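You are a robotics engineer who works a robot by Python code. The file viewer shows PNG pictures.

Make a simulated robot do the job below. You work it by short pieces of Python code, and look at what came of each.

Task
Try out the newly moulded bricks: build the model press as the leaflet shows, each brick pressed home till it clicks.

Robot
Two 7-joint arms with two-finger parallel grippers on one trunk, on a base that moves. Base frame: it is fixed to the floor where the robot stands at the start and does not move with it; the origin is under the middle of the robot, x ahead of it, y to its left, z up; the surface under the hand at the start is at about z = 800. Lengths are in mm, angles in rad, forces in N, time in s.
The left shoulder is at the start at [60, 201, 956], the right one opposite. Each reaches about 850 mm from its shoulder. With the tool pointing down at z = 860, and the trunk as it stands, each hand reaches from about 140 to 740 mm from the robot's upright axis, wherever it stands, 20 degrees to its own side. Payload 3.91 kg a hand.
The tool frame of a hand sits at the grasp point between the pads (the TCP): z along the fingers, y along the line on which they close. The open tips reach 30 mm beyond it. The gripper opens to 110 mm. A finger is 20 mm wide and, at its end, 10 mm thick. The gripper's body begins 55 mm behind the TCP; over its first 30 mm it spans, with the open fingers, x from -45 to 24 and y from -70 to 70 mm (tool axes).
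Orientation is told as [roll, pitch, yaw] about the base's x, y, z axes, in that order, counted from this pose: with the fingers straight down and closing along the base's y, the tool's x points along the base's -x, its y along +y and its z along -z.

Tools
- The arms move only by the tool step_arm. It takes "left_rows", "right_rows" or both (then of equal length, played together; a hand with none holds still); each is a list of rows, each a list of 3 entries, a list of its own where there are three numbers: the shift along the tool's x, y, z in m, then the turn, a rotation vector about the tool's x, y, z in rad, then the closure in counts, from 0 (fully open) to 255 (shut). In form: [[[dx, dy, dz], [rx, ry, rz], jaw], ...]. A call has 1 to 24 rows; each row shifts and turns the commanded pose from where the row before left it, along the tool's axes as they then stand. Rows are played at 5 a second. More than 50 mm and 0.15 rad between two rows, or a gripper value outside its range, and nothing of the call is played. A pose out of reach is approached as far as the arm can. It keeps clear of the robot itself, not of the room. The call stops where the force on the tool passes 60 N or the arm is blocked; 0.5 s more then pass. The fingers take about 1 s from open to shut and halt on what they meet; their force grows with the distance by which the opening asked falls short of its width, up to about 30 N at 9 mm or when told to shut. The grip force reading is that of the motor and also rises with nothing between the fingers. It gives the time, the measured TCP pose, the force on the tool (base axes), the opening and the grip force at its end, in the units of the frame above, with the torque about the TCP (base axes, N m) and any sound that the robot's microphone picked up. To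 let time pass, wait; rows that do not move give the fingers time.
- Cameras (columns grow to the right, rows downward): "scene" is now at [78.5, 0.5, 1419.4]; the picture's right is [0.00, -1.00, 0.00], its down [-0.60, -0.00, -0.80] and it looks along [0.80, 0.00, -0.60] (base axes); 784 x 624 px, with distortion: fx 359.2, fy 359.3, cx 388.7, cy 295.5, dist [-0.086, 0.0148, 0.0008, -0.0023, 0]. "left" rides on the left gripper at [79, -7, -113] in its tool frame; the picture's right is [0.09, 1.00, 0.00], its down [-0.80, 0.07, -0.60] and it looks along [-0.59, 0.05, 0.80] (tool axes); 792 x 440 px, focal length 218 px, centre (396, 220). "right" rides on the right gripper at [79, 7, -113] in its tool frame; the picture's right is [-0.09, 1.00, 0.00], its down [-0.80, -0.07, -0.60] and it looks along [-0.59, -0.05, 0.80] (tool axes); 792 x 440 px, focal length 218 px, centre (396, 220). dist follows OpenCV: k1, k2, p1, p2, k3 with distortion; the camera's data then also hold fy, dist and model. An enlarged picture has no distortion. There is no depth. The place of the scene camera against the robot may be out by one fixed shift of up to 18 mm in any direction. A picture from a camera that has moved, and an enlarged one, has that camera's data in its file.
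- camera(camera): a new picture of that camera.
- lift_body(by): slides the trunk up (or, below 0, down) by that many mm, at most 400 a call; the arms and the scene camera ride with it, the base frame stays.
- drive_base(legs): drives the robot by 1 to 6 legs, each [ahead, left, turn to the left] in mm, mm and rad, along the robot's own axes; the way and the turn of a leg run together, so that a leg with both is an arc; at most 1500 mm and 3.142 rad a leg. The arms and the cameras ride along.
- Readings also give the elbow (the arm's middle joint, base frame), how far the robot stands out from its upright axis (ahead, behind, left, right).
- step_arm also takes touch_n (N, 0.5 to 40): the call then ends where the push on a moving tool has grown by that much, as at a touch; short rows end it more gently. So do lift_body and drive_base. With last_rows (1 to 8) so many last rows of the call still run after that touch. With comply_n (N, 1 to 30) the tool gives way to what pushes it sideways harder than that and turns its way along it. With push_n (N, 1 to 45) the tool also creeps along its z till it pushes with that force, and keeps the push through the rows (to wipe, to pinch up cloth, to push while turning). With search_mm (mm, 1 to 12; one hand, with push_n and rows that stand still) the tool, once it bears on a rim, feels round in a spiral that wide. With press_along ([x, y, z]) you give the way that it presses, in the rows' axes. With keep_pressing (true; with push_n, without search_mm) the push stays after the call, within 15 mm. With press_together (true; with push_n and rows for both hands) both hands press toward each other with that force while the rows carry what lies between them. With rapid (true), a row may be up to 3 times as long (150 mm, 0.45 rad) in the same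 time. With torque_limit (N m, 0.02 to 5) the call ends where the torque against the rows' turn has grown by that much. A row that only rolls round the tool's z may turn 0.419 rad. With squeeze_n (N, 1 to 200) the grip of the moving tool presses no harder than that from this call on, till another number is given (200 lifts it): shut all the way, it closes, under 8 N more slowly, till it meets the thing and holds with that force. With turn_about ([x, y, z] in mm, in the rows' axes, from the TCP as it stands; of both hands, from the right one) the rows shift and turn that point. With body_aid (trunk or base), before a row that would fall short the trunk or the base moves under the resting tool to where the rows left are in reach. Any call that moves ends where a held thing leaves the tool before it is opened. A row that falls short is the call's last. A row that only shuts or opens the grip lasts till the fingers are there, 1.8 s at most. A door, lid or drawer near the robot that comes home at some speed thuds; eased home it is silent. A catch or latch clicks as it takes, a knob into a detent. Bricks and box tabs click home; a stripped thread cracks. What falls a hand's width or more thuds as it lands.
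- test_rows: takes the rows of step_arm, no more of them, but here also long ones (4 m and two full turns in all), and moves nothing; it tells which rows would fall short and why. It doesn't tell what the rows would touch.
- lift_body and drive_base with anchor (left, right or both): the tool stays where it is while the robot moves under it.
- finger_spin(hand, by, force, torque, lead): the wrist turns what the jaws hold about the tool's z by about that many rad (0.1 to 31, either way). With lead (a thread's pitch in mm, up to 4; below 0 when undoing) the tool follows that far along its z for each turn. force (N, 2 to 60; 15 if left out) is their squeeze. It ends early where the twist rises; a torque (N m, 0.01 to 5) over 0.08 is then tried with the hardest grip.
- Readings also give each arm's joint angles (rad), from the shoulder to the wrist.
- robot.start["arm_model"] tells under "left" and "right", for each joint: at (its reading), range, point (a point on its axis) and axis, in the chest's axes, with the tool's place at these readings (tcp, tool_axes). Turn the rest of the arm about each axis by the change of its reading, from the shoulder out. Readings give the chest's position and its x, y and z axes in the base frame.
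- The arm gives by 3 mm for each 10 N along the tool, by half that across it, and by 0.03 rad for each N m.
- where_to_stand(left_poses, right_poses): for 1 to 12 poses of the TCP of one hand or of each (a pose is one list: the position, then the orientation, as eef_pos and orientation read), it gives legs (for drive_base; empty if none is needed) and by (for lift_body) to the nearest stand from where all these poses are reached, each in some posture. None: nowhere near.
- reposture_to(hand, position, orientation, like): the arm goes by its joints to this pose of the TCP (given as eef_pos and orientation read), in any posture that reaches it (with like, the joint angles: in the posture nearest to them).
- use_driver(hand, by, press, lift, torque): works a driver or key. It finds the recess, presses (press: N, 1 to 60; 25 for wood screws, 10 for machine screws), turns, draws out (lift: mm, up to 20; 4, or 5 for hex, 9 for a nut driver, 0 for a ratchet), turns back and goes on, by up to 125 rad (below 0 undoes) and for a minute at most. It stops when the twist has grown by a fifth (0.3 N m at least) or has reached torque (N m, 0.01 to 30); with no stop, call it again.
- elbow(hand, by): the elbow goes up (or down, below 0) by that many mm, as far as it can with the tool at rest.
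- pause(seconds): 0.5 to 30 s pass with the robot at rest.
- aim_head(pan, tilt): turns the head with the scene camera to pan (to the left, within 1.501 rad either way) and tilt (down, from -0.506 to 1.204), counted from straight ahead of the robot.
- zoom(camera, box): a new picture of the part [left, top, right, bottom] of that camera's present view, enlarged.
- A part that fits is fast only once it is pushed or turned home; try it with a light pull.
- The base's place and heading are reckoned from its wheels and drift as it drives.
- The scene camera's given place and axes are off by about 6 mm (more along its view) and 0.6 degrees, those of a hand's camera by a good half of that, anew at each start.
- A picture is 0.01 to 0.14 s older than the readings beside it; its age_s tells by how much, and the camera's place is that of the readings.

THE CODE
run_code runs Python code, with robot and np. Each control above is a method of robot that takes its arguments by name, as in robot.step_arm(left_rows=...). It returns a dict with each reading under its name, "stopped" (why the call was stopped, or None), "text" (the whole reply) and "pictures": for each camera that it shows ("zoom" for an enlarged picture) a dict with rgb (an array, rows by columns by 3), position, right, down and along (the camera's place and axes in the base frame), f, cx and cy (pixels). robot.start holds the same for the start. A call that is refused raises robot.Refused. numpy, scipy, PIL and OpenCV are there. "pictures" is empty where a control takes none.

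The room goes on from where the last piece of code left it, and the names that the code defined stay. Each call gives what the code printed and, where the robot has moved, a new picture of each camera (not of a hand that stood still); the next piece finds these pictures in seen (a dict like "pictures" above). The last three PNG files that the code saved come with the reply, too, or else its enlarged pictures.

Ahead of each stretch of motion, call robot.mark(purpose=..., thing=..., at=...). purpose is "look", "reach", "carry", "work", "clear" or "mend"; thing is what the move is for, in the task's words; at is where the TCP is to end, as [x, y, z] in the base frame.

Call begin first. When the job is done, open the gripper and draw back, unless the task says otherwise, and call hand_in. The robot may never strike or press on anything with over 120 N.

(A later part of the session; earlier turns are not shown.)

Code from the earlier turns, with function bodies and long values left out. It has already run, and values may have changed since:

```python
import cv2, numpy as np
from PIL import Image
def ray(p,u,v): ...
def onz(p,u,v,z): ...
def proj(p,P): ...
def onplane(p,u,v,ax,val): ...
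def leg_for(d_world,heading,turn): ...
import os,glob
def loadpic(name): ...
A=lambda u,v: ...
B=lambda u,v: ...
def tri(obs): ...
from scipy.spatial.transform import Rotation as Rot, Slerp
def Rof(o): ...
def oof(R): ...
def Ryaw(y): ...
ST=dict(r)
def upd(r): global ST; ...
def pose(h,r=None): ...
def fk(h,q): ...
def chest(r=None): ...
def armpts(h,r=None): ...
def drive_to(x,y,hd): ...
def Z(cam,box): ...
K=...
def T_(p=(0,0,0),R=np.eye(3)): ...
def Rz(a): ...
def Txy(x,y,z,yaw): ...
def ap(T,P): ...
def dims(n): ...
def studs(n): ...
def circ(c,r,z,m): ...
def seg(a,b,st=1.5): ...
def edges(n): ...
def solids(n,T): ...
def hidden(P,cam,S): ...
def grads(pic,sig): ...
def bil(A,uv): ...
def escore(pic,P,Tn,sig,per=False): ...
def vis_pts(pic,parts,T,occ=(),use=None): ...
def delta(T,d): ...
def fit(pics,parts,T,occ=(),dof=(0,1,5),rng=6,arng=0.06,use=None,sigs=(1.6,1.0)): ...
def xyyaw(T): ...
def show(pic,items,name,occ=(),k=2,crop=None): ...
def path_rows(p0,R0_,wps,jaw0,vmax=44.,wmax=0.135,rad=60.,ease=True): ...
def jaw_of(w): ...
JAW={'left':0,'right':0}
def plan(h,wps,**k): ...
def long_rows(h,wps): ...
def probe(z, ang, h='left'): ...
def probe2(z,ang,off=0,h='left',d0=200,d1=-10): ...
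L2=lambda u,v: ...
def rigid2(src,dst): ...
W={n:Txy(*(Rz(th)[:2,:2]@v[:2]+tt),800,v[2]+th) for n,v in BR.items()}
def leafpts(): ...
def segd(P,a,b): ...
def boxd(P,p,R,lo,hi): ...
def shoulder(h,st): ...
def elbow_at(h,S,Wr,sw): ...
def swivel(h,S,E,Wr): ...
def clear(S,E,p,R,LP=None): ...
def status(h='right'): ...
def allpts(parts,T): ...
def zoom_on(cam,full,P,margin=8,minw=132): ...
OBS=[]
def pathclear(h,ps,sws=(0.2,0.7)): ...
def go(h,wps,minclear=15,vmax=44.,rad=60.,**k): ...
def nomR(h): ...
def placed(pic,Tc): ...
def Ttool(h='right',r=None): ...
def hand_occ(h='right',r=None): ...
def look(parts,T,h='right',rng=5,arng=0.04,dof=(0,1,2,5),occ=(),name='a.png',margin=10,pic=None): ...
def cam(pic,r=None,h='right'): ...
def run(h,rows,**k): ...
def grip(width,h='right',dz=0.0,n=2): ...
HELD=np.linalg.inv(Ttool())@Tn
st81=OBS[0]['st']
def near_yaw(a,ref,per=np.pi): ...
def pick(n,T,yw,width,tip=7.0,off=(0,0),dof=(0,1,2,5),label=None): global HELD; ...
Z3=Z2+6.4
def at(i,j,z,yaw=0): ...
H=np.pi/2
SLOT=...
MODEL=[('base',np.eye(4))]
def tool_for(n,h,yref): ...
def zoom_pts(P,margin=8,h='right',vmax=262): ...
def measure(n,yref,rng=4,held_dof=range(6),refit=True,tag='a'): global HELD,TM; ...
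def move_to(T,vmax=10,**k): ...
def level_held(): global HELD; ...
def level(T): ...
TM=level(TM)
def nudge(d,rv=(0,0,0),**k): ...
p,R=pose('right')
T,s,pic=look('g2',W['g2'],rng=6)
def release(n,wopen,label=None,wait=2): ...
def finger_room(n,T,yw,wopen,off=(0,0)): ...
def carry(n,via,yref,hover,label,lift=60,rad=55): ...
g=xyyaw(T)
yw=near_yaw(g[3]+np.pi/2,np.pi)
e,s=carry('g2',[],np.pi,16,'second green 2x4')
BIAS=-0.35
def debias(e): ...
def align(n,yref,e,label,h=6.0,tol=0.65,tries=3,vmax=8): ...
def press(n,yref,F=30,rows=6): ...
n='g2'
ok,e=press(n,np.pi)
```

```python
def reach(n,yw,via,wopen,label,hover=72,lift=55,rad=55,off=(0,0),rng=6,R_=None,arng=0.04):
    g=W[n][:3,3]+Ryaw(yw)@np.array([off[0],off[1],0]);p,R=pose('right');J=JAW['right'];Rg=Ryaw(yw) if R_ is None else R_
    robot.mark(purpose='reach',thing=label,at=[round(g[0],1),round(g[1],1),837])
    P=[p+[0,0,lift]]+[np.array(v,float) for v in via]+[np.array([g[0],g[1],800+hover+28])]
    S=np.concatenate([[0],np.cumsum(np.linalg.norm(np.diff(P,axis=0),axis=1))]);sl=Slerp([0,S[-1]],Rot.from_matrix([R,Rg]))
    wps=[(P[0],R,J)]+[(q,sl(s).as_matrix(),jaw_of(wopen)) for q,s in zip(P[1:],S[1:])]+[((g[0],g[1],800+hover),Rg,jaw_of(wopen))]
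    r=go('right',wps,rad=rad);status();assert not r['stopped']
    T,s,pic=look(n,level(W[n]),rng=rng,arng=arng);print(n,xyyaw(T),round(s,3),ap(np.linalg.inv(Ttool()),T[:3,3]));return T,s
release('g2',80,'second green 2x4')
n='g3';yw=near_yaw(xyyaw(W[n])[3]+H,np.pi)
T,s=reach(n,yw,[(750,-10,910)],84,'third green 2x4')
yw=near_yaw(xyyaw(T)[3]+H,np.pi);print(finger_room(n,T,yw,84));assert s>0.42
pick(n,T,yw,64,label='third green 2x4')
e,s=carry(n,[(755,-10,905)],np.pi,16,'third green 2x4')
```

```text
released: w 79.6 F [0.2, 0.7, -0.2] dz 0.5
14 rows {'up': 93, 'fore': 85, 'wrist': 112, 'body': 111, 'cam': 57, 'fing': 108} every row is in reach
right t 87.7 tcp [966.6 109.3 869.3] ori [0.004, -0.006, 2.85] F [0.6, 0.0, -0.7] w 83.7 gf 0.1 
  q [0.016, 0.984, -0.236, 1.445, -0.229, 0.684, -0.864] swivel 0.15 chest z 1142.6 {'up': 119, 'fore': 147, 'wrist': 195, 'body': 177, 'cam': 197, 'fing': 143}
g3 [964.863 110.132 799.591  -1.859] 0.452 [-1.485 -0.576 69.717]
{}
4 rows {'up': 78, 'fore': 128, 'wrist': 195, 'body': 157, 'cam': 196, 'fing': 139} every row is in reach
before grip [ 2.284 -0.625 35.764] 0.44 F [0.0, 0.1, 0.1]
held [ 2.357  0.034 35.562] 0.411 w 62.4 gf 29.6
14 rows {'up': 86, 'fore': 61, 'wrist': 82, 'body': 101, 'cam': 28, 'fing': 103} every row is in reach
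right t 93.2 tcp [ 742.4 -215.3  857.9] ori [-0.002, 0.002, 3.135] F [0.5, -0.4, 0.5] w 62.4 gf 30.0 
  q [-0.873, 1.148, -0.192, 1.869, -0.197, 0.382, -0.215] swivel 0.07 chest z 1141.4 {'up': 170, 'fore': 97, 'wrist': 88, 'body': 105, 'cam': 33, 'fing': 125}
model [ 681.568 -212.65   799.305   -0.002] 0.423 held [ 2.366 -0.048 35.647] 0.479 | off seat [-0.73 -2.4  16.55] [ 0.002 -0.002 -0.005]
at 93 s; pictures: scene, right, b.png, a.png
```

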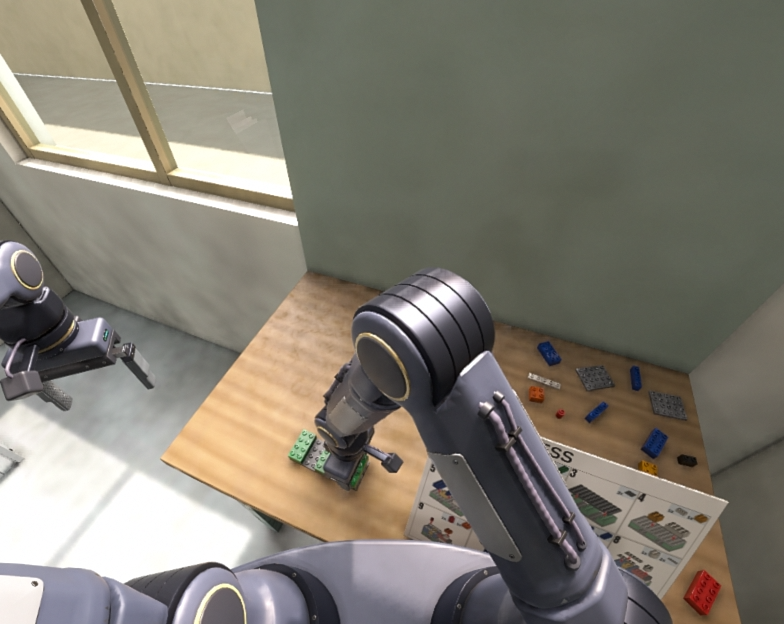

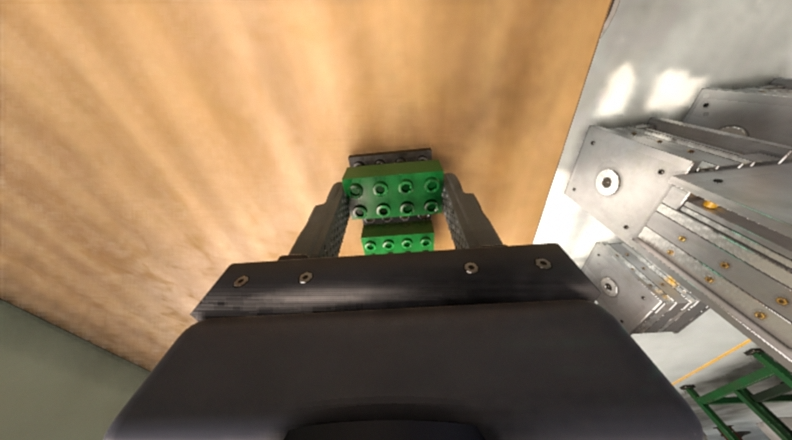

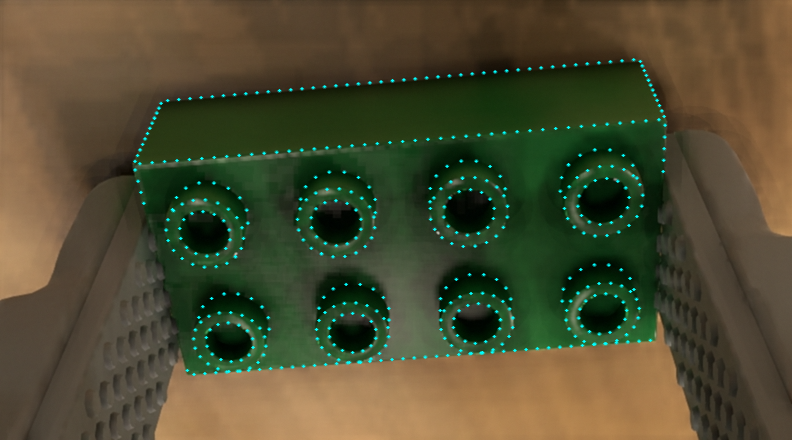

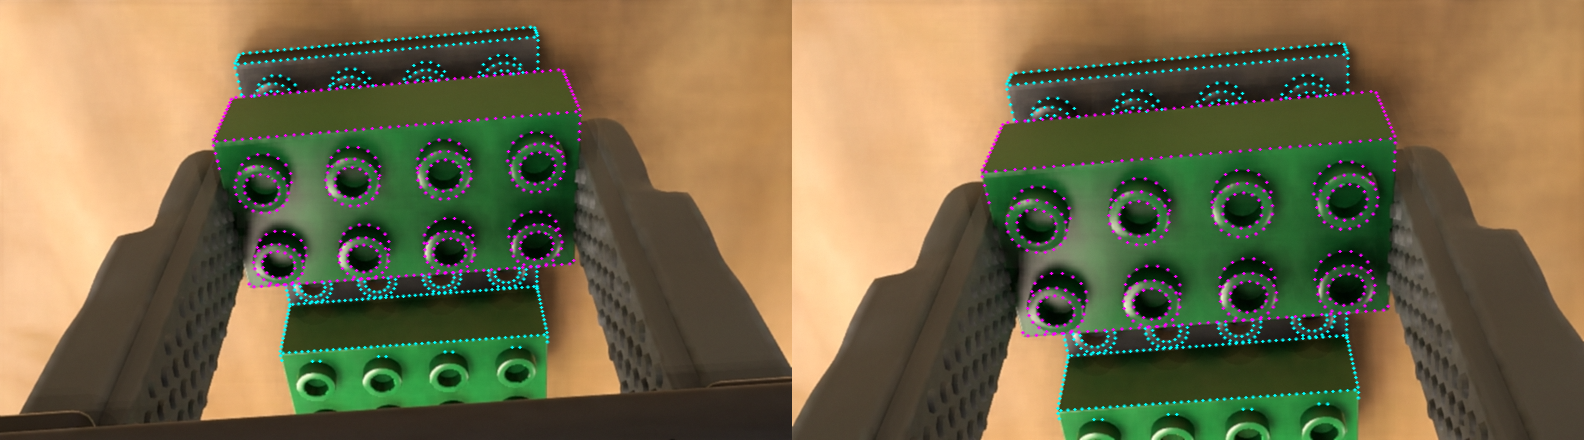

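```python
def hand_occ(h='right',r=None):
    r=r or ST;T=Ttool(h,r);w=r[h+'_width']/2
    return [('box',T,np.array([-11.5,w+.3,-55]),np.array([11.5,w+13,31])),('box',T,np.array([-11.5,-w-13,-55]),np.array([11.5,-w-.3,31])),
            ('box',T,np.array([-11.5,w+.3,-55]),np.array([11.5,w+18,8])),('box',T,np.array([-11.5,-w-18,-55]),np.array([11.5,-w-.3,8])),
            ('box',T,np.array([-30,-72,-105]),np.array([24.5,72,-54]))]
e=align(n,np.pi,e,'third green 2x4')
ok,e=press(n,np.pi);print(ok)
```

```text
model [ 681.844 -212.224  800.959   -0.003] 0.465 held [ 2.366 -0.048 35.647] 0 | off seat [1.92 0.4  7.29] [ 0.001 -0.     0.005]
model [ 682.278 -212.435  800.158   -0.002] 0.461 held [ 2.366 -0.048 35.647] 0 | off seat [ 0.69 -0.46  5.89] [ 0.001 -0.     0.004]
model [ 681.228 -212.636  800.37    -0.004] 0.242 held [ 2.366 -0.048 35.647] 0 | off seat [-1.42  0.29  7.38] [ 0.002 -0.001 -0.005]
Traceback (most recent call last):
  File "code51", line 6, in <module>
    e=align(n,np.pi,e,'third green 2x4')
  File "code49", line 15, in align
    e,s=measure(n,yref,rng=2,refit=False);assert s>0.3 and ST['right_contact_force'][2]<6,'look'
                                                 ^^^^^^^^^^^^^^^^^^^^^^^^^^^^^^^^^^^^^^^^
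AssertionError: look
at 96 s; pictures: scene, right, a.png
```

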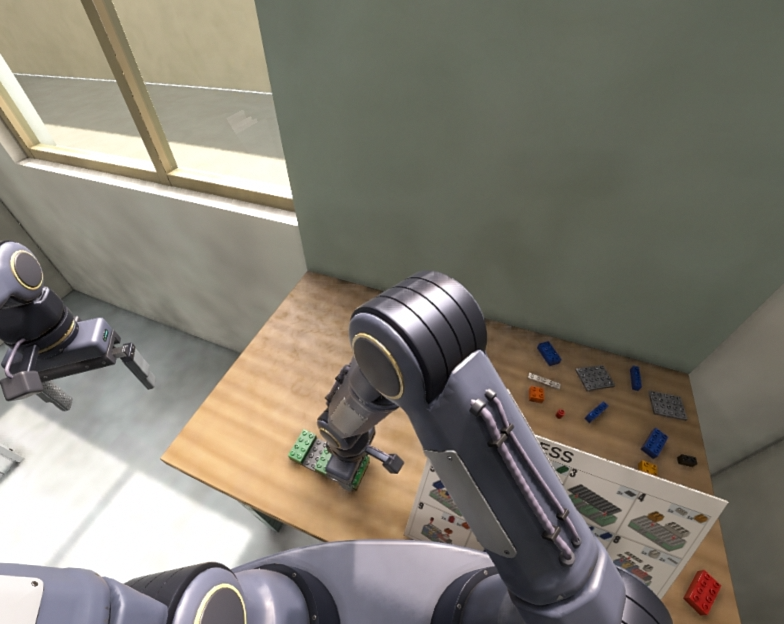

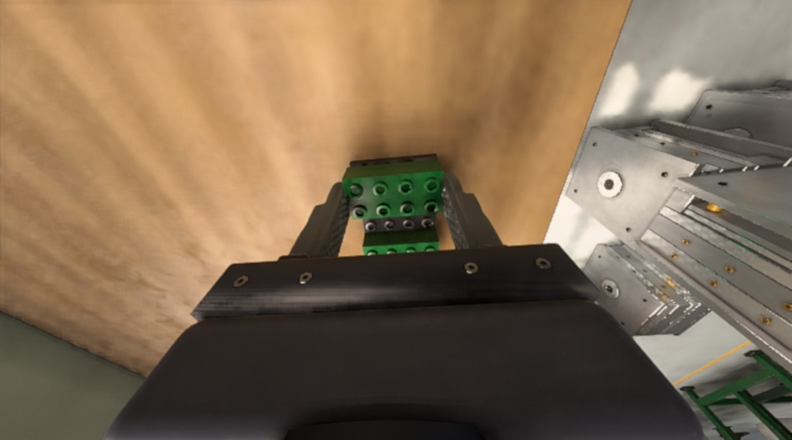

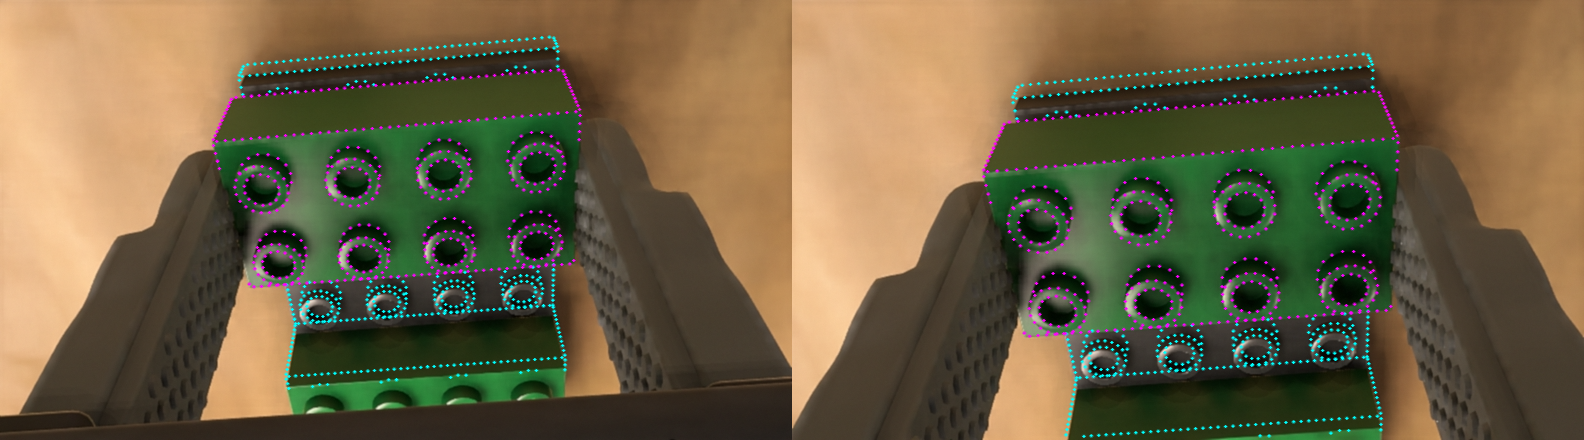

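```python
def measure(n,yref,rng=4,held_dof=(0,1,2,5),refit=True,tag='a'):
    global HELD,TM
    Th=Ttool()@HELD;oc=hand_occ();rng=max(rng,4)
    pz=zoom_pts(allpts(n,Th),margin=22);pw=zoom_pts(np.vstack([allpts(MODEL,TM),allpts(n,Th)]))
    sh=0
    if refit:
        Th,sh=fit(pz,n,Th,occ=oc,rng=0,dof=held_dof,sigs=(3,2,1.2));HELD=np.linalg.inv(Ttool())@Th
    oc2=oc+solids(n,Th);T0=level(TM);T0[2,3]=800.1
    T,s=fit(pw,MODEL,T0,occ=oc2,rng=rng,arng=0.0,dof=(0,1,2,5),sigs=(1.5,))
    if s<0.37:
        for dz in (-2.5,2.5,0):
            T2,s2=fit(pw,MODEL,T_((0,0,dz))@T0,occ=oc2,rng=7,arng=0.03 if dz==0 else 0,dof=(0,1,2,5),sigs=(1.5,))
            if s2>s:T,s=T2,s2
    T,s=fit([pw,pz],MODEL,T,occ=oc2,rng=0,dof=(0,1,2,5),sigs=(1.5,1.1))
    show(pw,[(MODEL,T),(n,Th)],'t1.png',occ=oc,k=1);show(pz,[(MODEL,T),(n,Th)],'t2.png',occ=oc,k=1)
    Image.fromarray(np.hstack([np.array(Image.open('t1.png')),np.array(Image.open('t2.png'))])).save(tag+'.png');os.remove('t1.png');os.remove('t2.png')
    if s>0.3: TM=T
    Tt=tool_for(n,0,yref);goal=Tt@HELD
    e=np.concatenate([Th[:3,3]-goal[:3,3],Rot.from_matrix(Th[:3,:3]@goal[:3,:3].T).as_rotvec()])
    print('model',xyyaw(T),round(s,3),'held',HELD[:3,3],round(sh,3),'| off seat',e[:3].round(2),e[3:].round(4))
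    return e,s
e,s=measure(n,np.pi);assert s>0.38
e=align(n,np.pi,e,'third green 2x4',tol=0.8)
ok,e=press(n,np.pi);print(ok)
```

```text
model [ 679.455 -212.388  801.492   -0.007] 0.463 held [ 2.448  0.004 35.465] 0.468 | off seat [0.43 0.17 6.45] [ 0.002 -0.001 -0.002]
>> ['heard: click']
F [4.5, -1.3, 32.0] M [-0.01, -0.3, -0.03] t 97.1
model [ 681.634 -212.394  800.256   -0.006] 0.446 held [ 2.527 -0.    35.406] 0.454 | off seat [ 0.41 -0.12  0.35] [ 0.001 -0.006 -0.002]
True
at 97 s; pictures: scene, right, a.png
```

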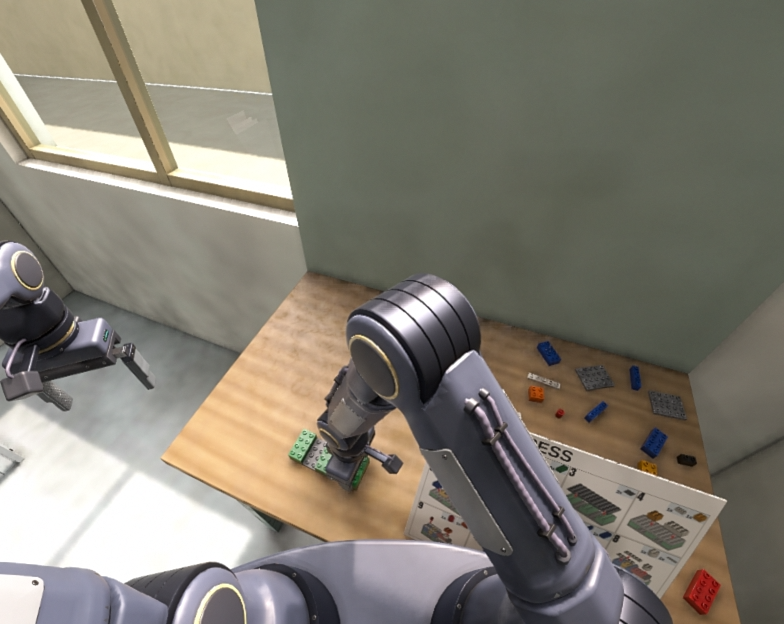

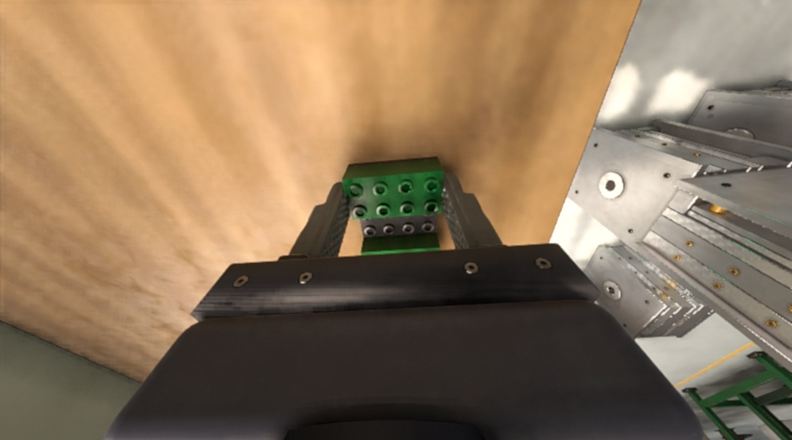

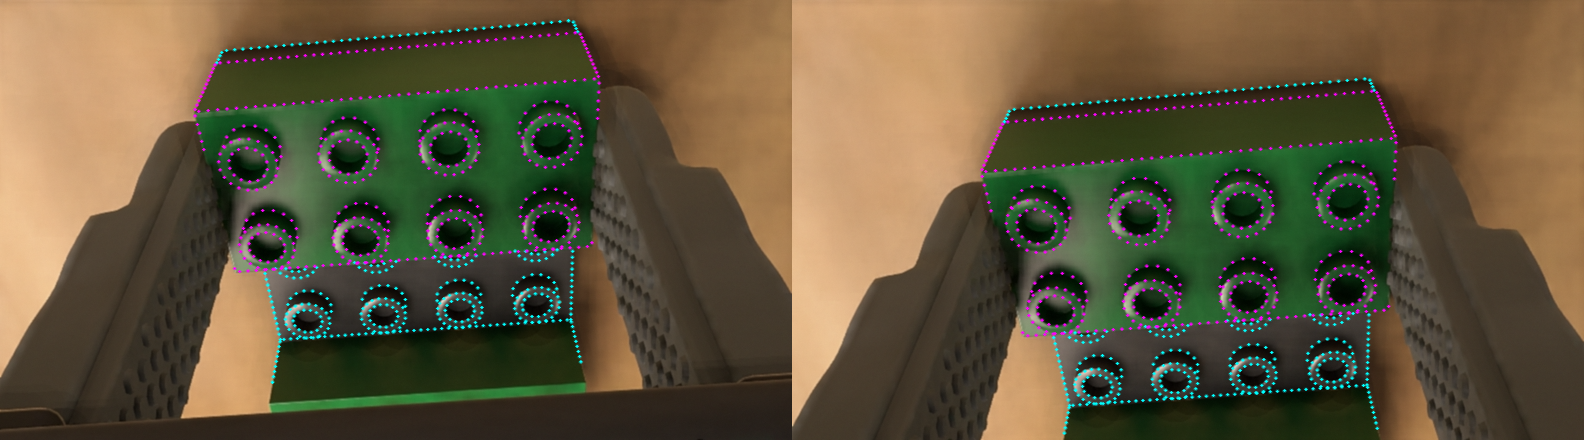

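```python
BIAS=0.0
o=[o for o in OBS if o['n']=='b14B'][0];pc=cam(o['pic'],o['st'])
wp=[onz(pc,80,352,800),onz(pc,300,402,800),onz(pc,450,436,800)]
print(np.array(wp).round(1))
hh=cam(loadpic('083_right'),st81)
print([onz(hh,*uv,800).round(1) for uv in [(182,181),(340,214),(470,241)]])
Image.fromarray(hh['rgb']).crop((150,140,510,260)).resize((1440,480),Image.LANCZOS).save('a.png')
for n in ('b14B','b24A','greyA','greyB'): print(n,xyyaw(W[n]))
```

```text
[[1462.2  337.6  800. ]
 [1364.7  336.5  800. ]
 [1295.2  335.7  800. ]]
[array([1457.9,  332.3,  800. ]), array([1005.8,  315.4,  800. ]), array([551.7, 297.8, 800. ])]
b14B [1312.877  259.755  800.      -1.52 ]
b24A [1090.142  251.073  800.      -0.919]
greyA [1211.577  225.82   800.       0.526]
greyB [1391.425  210.544  800.       0.134]
at 97 s; pictures: a.png
```

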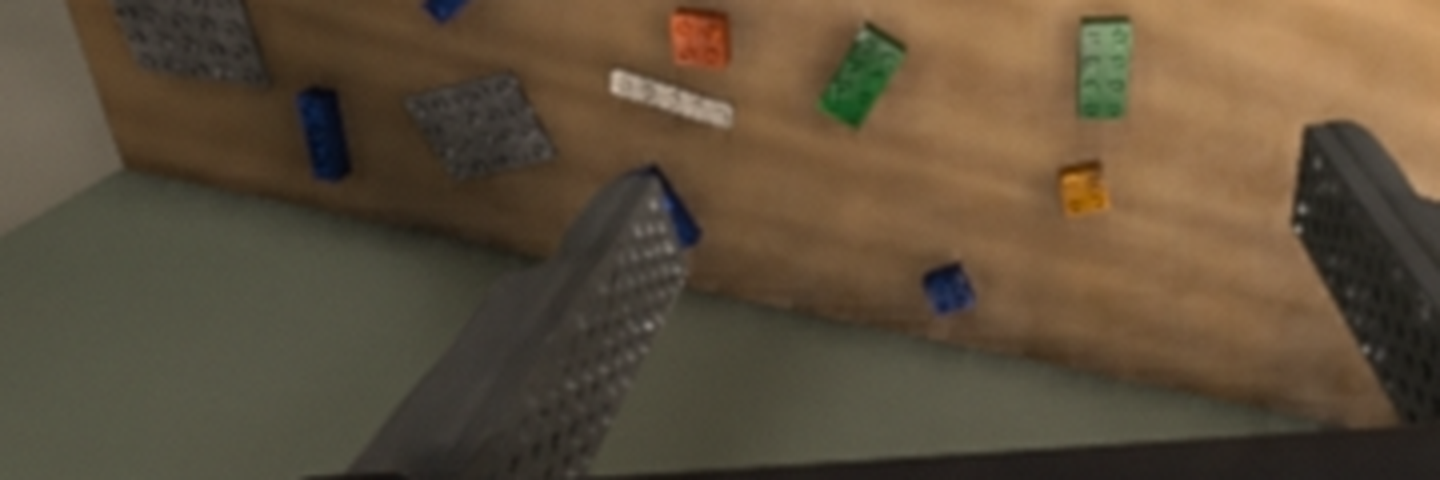

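```python
WALL=[314.,0.03]
_clear0=clear
def wall_gap(p,R,w=None):
    w=(ST['right_width'] if w is None else w)/2
    C=[(a,b,c) for a in(-30,26) for b in(-58,58) for c in(-105,-55)]+[(a,b,c) for a in(60,102) for b in(-14,28) for c in(-140,-95)]
    C+=[(a,b*(w+16),c) for a in(-12,12) for b in(-1,1) for c in(-75,8)]+[(a,b*(w+10),30) for a in(-10,10) for b in(-1,1)]
    C+=[(50*np.cos(t),50*np.sin(t),c) for t in np.arange(0,6.28,.3) for c in(-110,-230)]
    P=np.array(C)@R.T+p;return float((WALL[0]+WALL[1]*(P[:,0]-1000)-P[:,1]).min())
def clear(S,E,p,R,LP=None):
    d=_clear0(S,E,p,R,LP);d['wall']=wall_gap(p,R,max(ST['right_width'],80));return d
release('g3',80,'third green 2x4')
n='greyA';yw=near_yaw(xyyaw(W[n])[3],np.pi)
T,s=reach(n,yw,[(745,-30,915),(1000,150,920)],84,'first grey 4x5 plate',hover=62)
print(finger_room(n,T,yw,84))
```

```text
released: w 79.4 F [-0.3, 1.2, 0.0] dz 1.8
20 rows {'up': 50, 'fore': 64, 'wrist': 86, 'body': 96, 'cam': 31, 'fing': 106, 'wall': 31} every row is in reach
right t 103.4 tcp [1212.8  224.4  859.2] ori [0.003, -0.004, -2.619] F [0.1, -0.7, -0.4] w 84.3 gf 0.0 
  q [0.611, 1.126, 0.045, 0.789, -0.379, 1.059, -2.145] swivel 0.33 chest z 1141.3 {'up': 63, 'fore': 121, 'wrist': 309, 'body': 268, 'cam': 358, 'fing': 258, 'wall': 32}
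greyA [1211.178  225.365  800.144    0.523] 0.472 [-0.688 -1.823 59.054]
{}
at 103 s; pictures: scene, right, a.png
```

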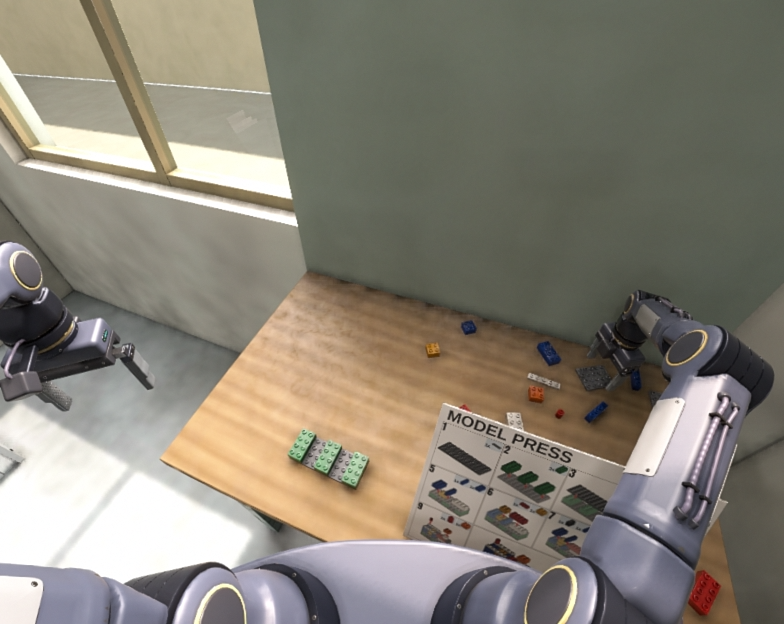

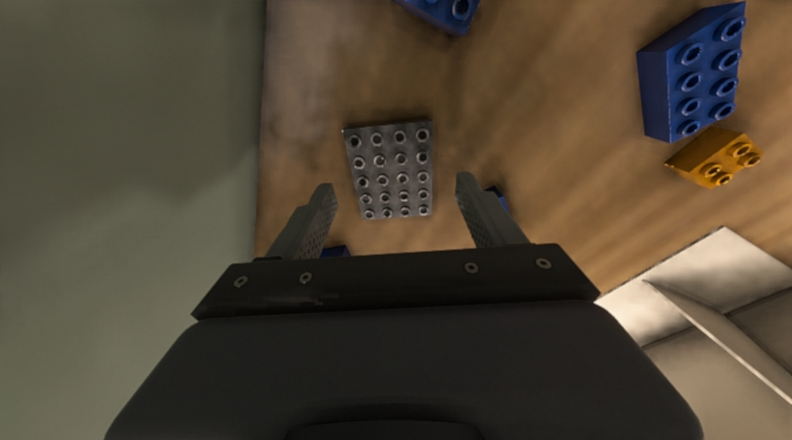

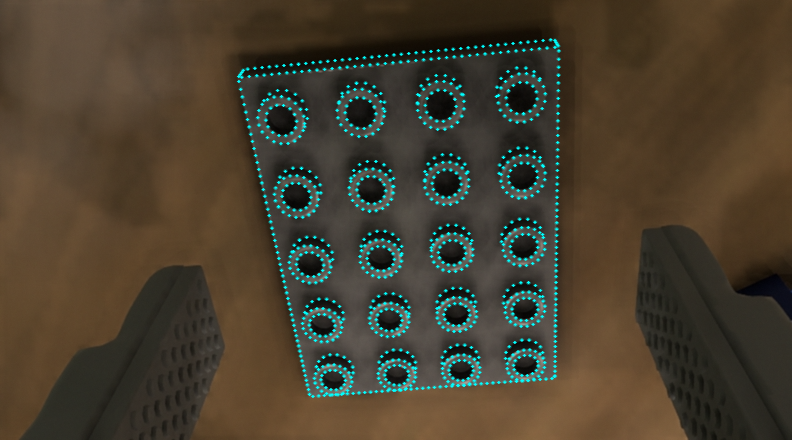

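```python
def pick_thin(n,T,yw,width,off=(0,0),label=None):
    global HELD
    Rg=Ryaw(yw);tgt=T[:3,3]+[0,0,31.3]+Rg@np.array([off[0],off[1],0])
    robot.mark(purpose='reach',thing=label or n,at=tgt.round(1).tolist())
    go('right',[(tgt,Rg,JAW['right'])],vmax=10,minclear=12)
    T2,s,pic=look(n,T,rng=4,arng=0.02,name='a.png')
    e=ap(np.linalg.inv(Ttool()),T2[:3,3]);F=ST['right_contact_force'][2];print('before grip',e,round(s,3),'F',ST['right_contact_force'])
    assert s>0.36 and abs(e[0]+off[0])<3.5 and abs(e[1]+off[1])<4 and 29<e[2]<34.5,'check'
    dz=0
    if F>2.5: dz=-(F*0.35+0.5)
    elif e[2]>31.3: dz=e[2]-30.7
    j=jaw_of(width-12)
    run('right',([[[0,0,dz/1000],[0,0,0],JAW['right']]] if dz else [])+[[[0,0,0],[0,0,0],j]]*2)
    T3=Ttool()@T_((e[0],0,e[2]-dz),Ttool()[:3,:3].T@T2[:3,:3])
    T3,s,pic=look(n,level(T3),rng=3,arng=0.04,name='b.png');HELD=np.linalg.inv(Ttool())@T3
    print('held',HELD[:3,3],round(s,3),'w',ST['right_width'],'gf',ST['right_grasp_force'],'F',ST['right_contact_force'])
    assert abs(ST['right_width']-width+1.5)<2.5 and HELD[2,3]<32.5,'width'
pick_thin(n,T,near_yaw(xyyaw(T)[3],np.pi),64,label='first grey 4x5 plate')
e,s=carry(n,[(1000,130,915),(720,-20,925)],np.pi,16,'first grey 4x5 plate',lift=65,rad=70)
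```

```text
5 rows {'up': 35, 'fore': 81, 'wrist': 297, 'body': 258, 'cam': 347, 'fing': 257, 'wall': 32} every row is in reach
before grip [-0.651  1.289 31.791] 0.492 F [0.5, 0.0, -0.6]
held [-1.057  0.002 29.775] 0.488 w 62.6 gf 30.2 F [0.3, 0.8, -0.1]
21 rows {'up': 45, 'fore': 92, 'wrist': 127, 'body': 107, 'cam': 87, 'fing': 116, 'wall': 31} every row is in reach
right t 111.3 tcp [ 642.6 -212.7  873. ] ori [0.003, 0.0, 3.141] F [-0.1, 0.2, -0.1] w 62.6 gf 30.1 
  q [-0.88, 1.262, -0.106, 1.494, -0.213, 0.66, -0.164] swivel 0.13 chest z 1141.9 {'up': 168, 'fore': 161, 'wrist': 188, 'body': 204, 'cam': 132, 'fing': 224, 'wall': 457}
model [ 680.755 -210.161  801.143   -0.007] 0.399 held [-1.007 -0.106 29.773] 0.486 | off seat [ 0.84 -2.82 16.48] [-0.003  0.     0.005]
at 111 s; pictures: scene, right, b.png, a.png
```

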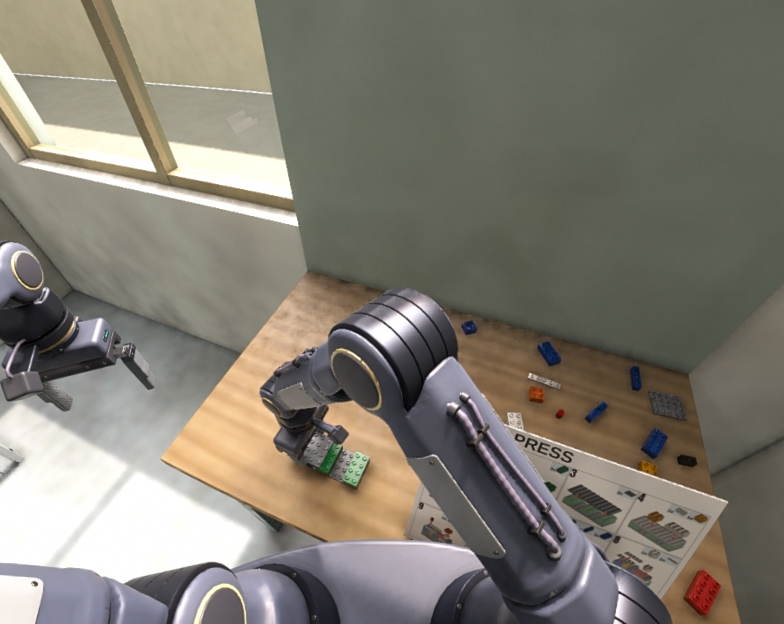

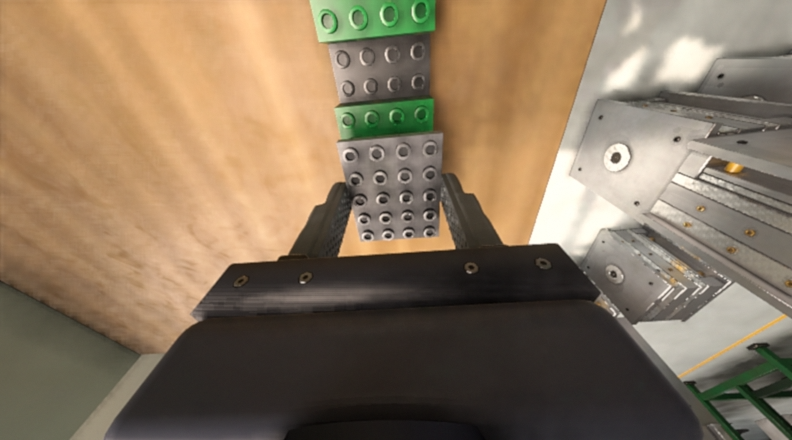

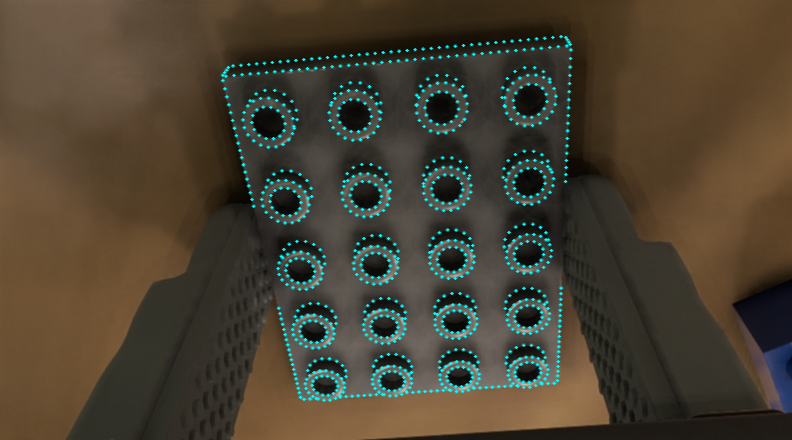

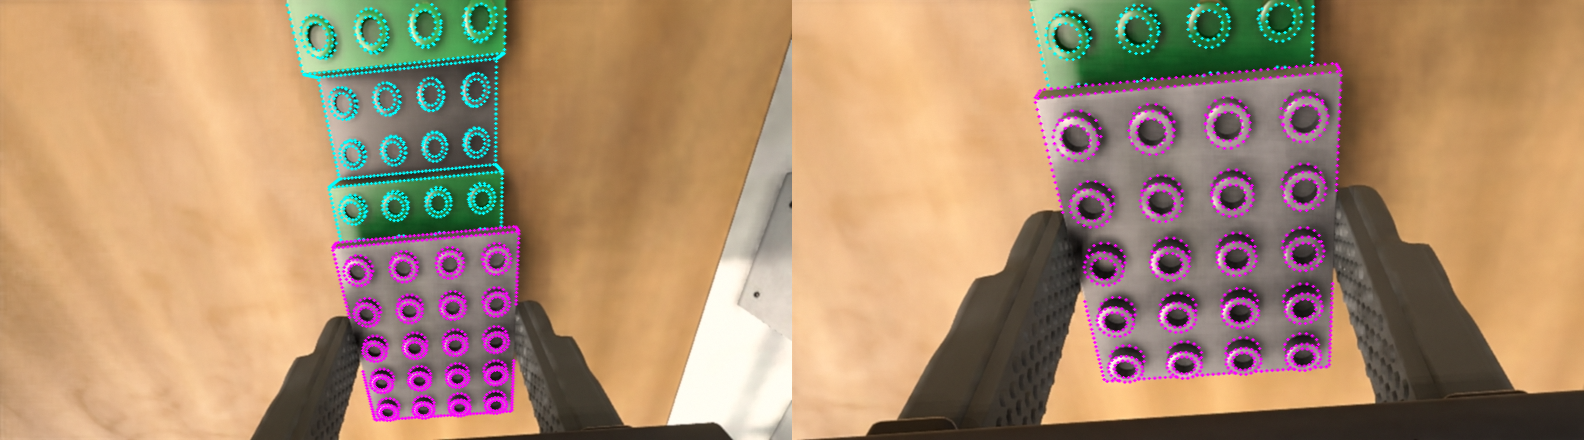

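```python
e=align(n,np.pi,e,'first grey 4x5 plate',tol=0.8)
ok,e=press(n,np.pi,F=34);print(ok)
```

```text
model [ 680.473 -209.642  799.866   -0.007] 0.406 held [-1.007 -0.106 29.773] 0 | off seat [-0.08  0.37  6.36] [-0.003  0.     0.004]
F [7.0, -1.2, 30.3] M [-0.04, -0.02, 0.04] t 113.5
model [ 681.489 -209.043  800.188    0.   ] 0.425 held [-0.539 -0.052 28.89 ] 0.442 | off seat [ 0.43 -0.04  2.23] [ 0.002  0.005 -0.001]
False
at 114 s; pictures: scene, right, a.png
```

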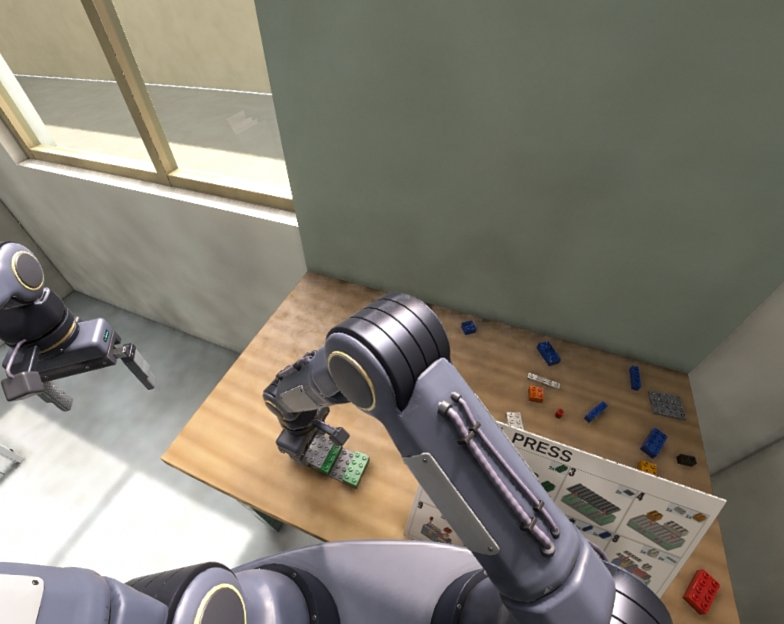

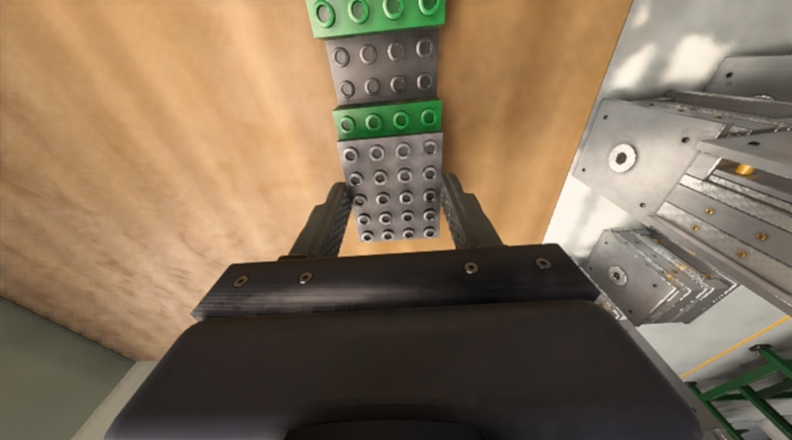

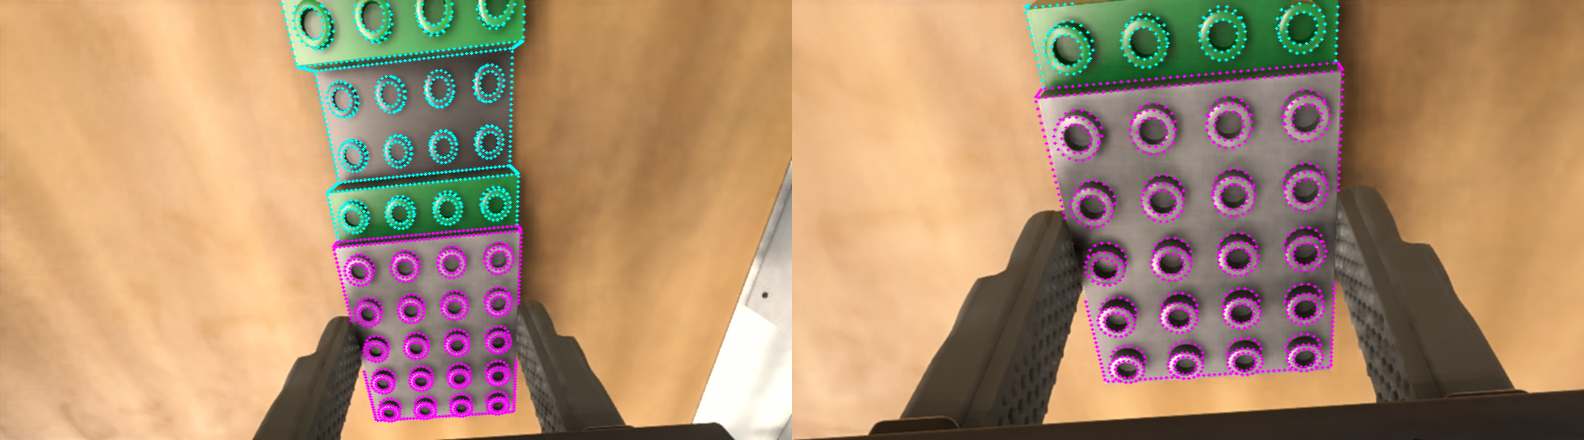

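```python
e,s=measure(n,np.pi,held_dof=range(6))
ok,e=press(n,np.pi,F=45,rows=6);print(ok)
e,s=measure(n,np.pi,held_dof=range(6))
```

```text
model [ 681.489 -209.062  800.117    0.001] 0.426 held [-1.222 -0.123 29.644] 0.48 | off seat [-0.26  0.08  1.55] [ 0.001  0.035 -0.001]
F [8.6, 0.6, 41.4] M [-0.02, -0.07, 0.09] t 115.1
model [ 680.32  -208.991  800.166   -0.001] 0.429 held [-0.728 -0.066 27.644] 0.474 | off seat [-0.08  0.01  1.29] [ 0.002  0.031 -0.001]
False
model [ 680.305 -209.005  800.177   -0.001] 0.425 held [-0.955 -0.082 27.927] 0.476 | off seat [-0.29  0.04  1.  ] [ 0.003  0.04  -0.001]
at 115 s; pictures: scene, a.png
```

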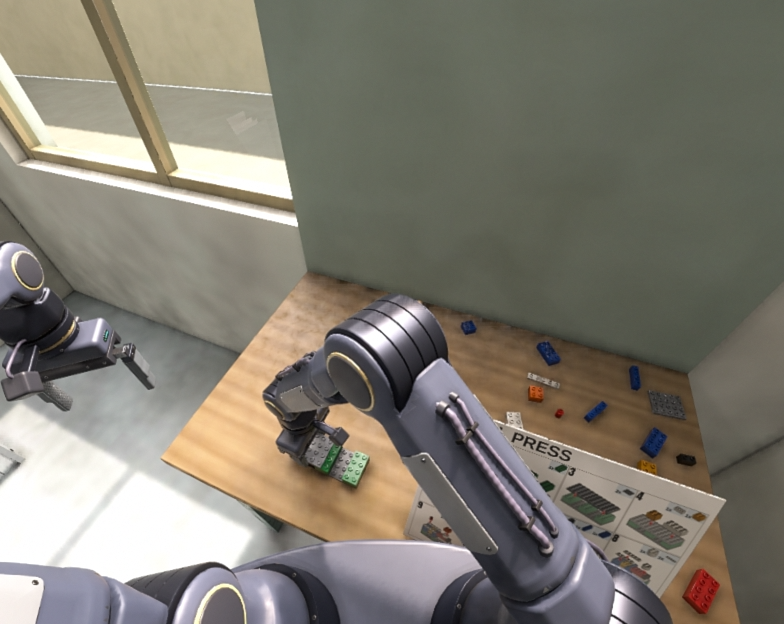

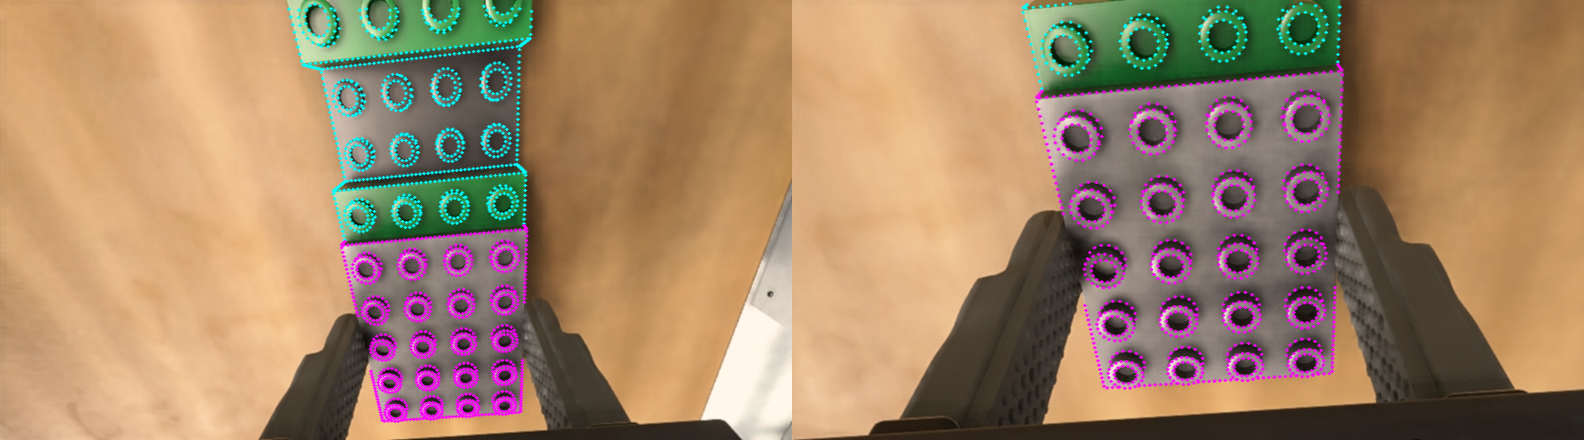

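```python
def top_press(n,i,j,ztop,w,label,F=40,yaw=None,lift=22,rows=6):
    """press with the fingertips on the studs at grid point i,j"""
    p,R=pose('right');yaw=np.pi+xyyaw(TM)[3] if yaw is None else yaw
    c=ap(TM,[(i-4.5)*16,(j-1.5)*16,ztop+4.5+30]);J=JAW['right'];jw=jaw_of(w)
    robot.mark(purpose='work',thing=label,at=c.round(1).tolist())
    up=max(c[2]+9,p[2]+4)
    rows1,_=path_rows(p,R,[((p[0],p[1],up),R,J)],J,vmax=12)
    rows2,_=path_rows(np.array([p[0],p[1],up]),R,[((c[0],c[1],up-3),Ryaw(yaw),jw)],jw,vmax=10)
    run('right',rows1+rows2)
    print('over',ST['right_eef_pos'],c,ST['right_width'])
release(n,76,'first grey 4x5 plate')
MODEL.pop()
top_press(n,0.5,1.5,Z3+2,38,'first grey 4x5 plate')
def look_model(extra=None,tag='a',dof=range(6)):
    global TM
    oc=hand_occ();parts=[m for m in MODEL if m[0]!=extra]
    pw=zoom_pts(allpts(MODEL+([(extra,SLOT[extra])] if extra else []),TM));T0=level(TM);T0[2,3]=800.1
    oc2=oc+(solids(extra,T0@T_((0,0,1))@SLOT[extra]) if extra else [])
    T,s=fit(pw,parts,T0,occ=oc2,rng=5,arng=0.02,dof=(0,1,2,5),sigs=(1.5,1.1))
    if s<0.37:
        for dz in (-2.5,2.5):
            T2,s2=fit(pw,parts,T_((0,0,dz))@T0,occ=oc2,rng=7,arng=0,dof=(0,1,2,5),sigs=(1.5,1.1))
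            if s2>s:T,s=T2,s2
    if s>0.3: TM=T
    it=[(parts,T)];print('model',xyyaw(T),round(s,3),'tcp in model',ap(np.linalg.inv(T),pose('right')[0]))
    if extra:
        pz=zoom_pts(allpts(extra,T@SLOT[extra]));Te,se=fit(pz,extra,T_((0,0,0.8))@T@SLOT[extra],occ=oc+sum([solids(m,T@Tp) for m,Tp in parts],[]),rng=0,dof=dof,sigs=(3,2,1.2));it.append((extra,Te))
        g=T@SLOT[extra];print(extra,'off seat',(Te[:3,3]-g[:3,3]).round(2),Rot.from_matrix(Te[:3,:3]@g[:3,:3].T).as_rotvec().round(4),round(se,3))
    show(pw,it,tag+'.png',occ=oc,k=1)
look_model('greyA')
```

```text
released: w 75.7 F [-1.0, 0.3, 0.8] dz -3.8
over [615.0, -208.5, 873.9] [ 616.305 -208.964  868.677] 38.0
model [ 679.83  -208.601  799.611   -0.012] 0.416 tcp in model [-64.827  -0.672  74.289]
greyA off seat [-0.27 -0.05  1.04] [-0.     0.038  0.001] 0.481
at 118 s; pictures: scene, right, a.png
```

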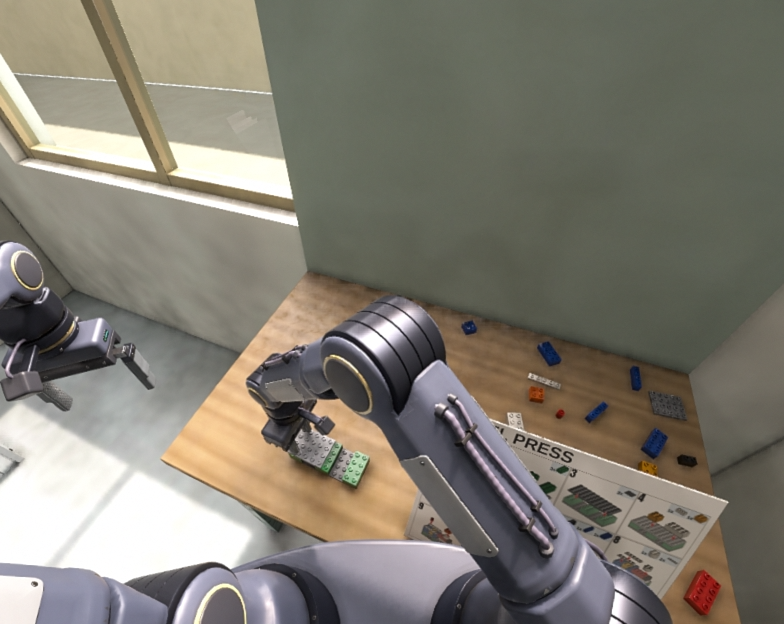

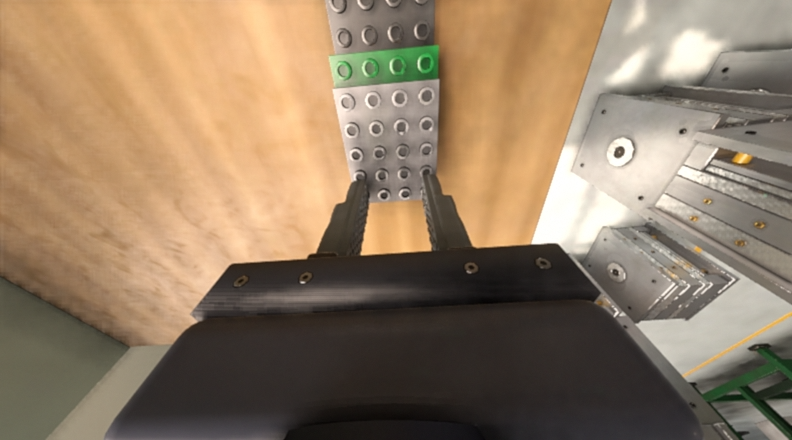

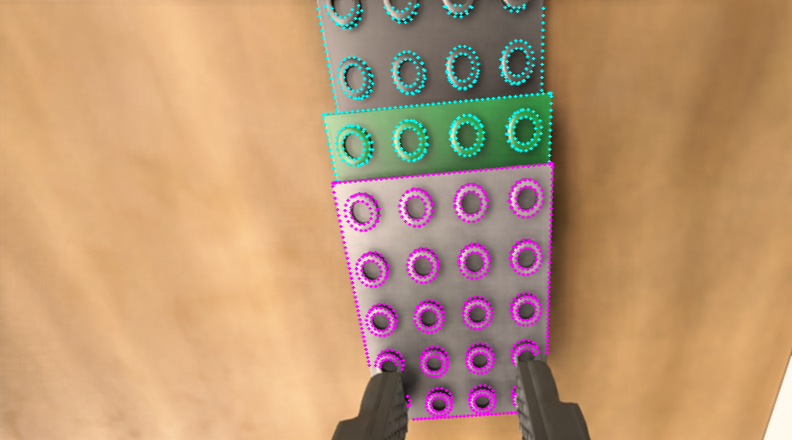

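```python
r=run('right',[[[0,0,0],[0,0,0],JAW['right']]]*7,push_n=38);print(ST['right_contact_force'],ST['right_wrist_torque'],ST['right_width'],ST['t'])
look_model('greyA')
```

```text
>> ['heard: click']
[8.5, -0.9, 41.2] [-0.12, -0.3, 0.03] 38.0 120.2
model [ 679.969 -209.525  799.855   -0.012] 0.417 tcp in model [-64.76   -1.165  65.945]
greyA off seat [-0.16 -0.01  0.02] [ 0.004 -0.001 -0.   ] 0.484
at 120 s; pictures: scene, right, a.png
```

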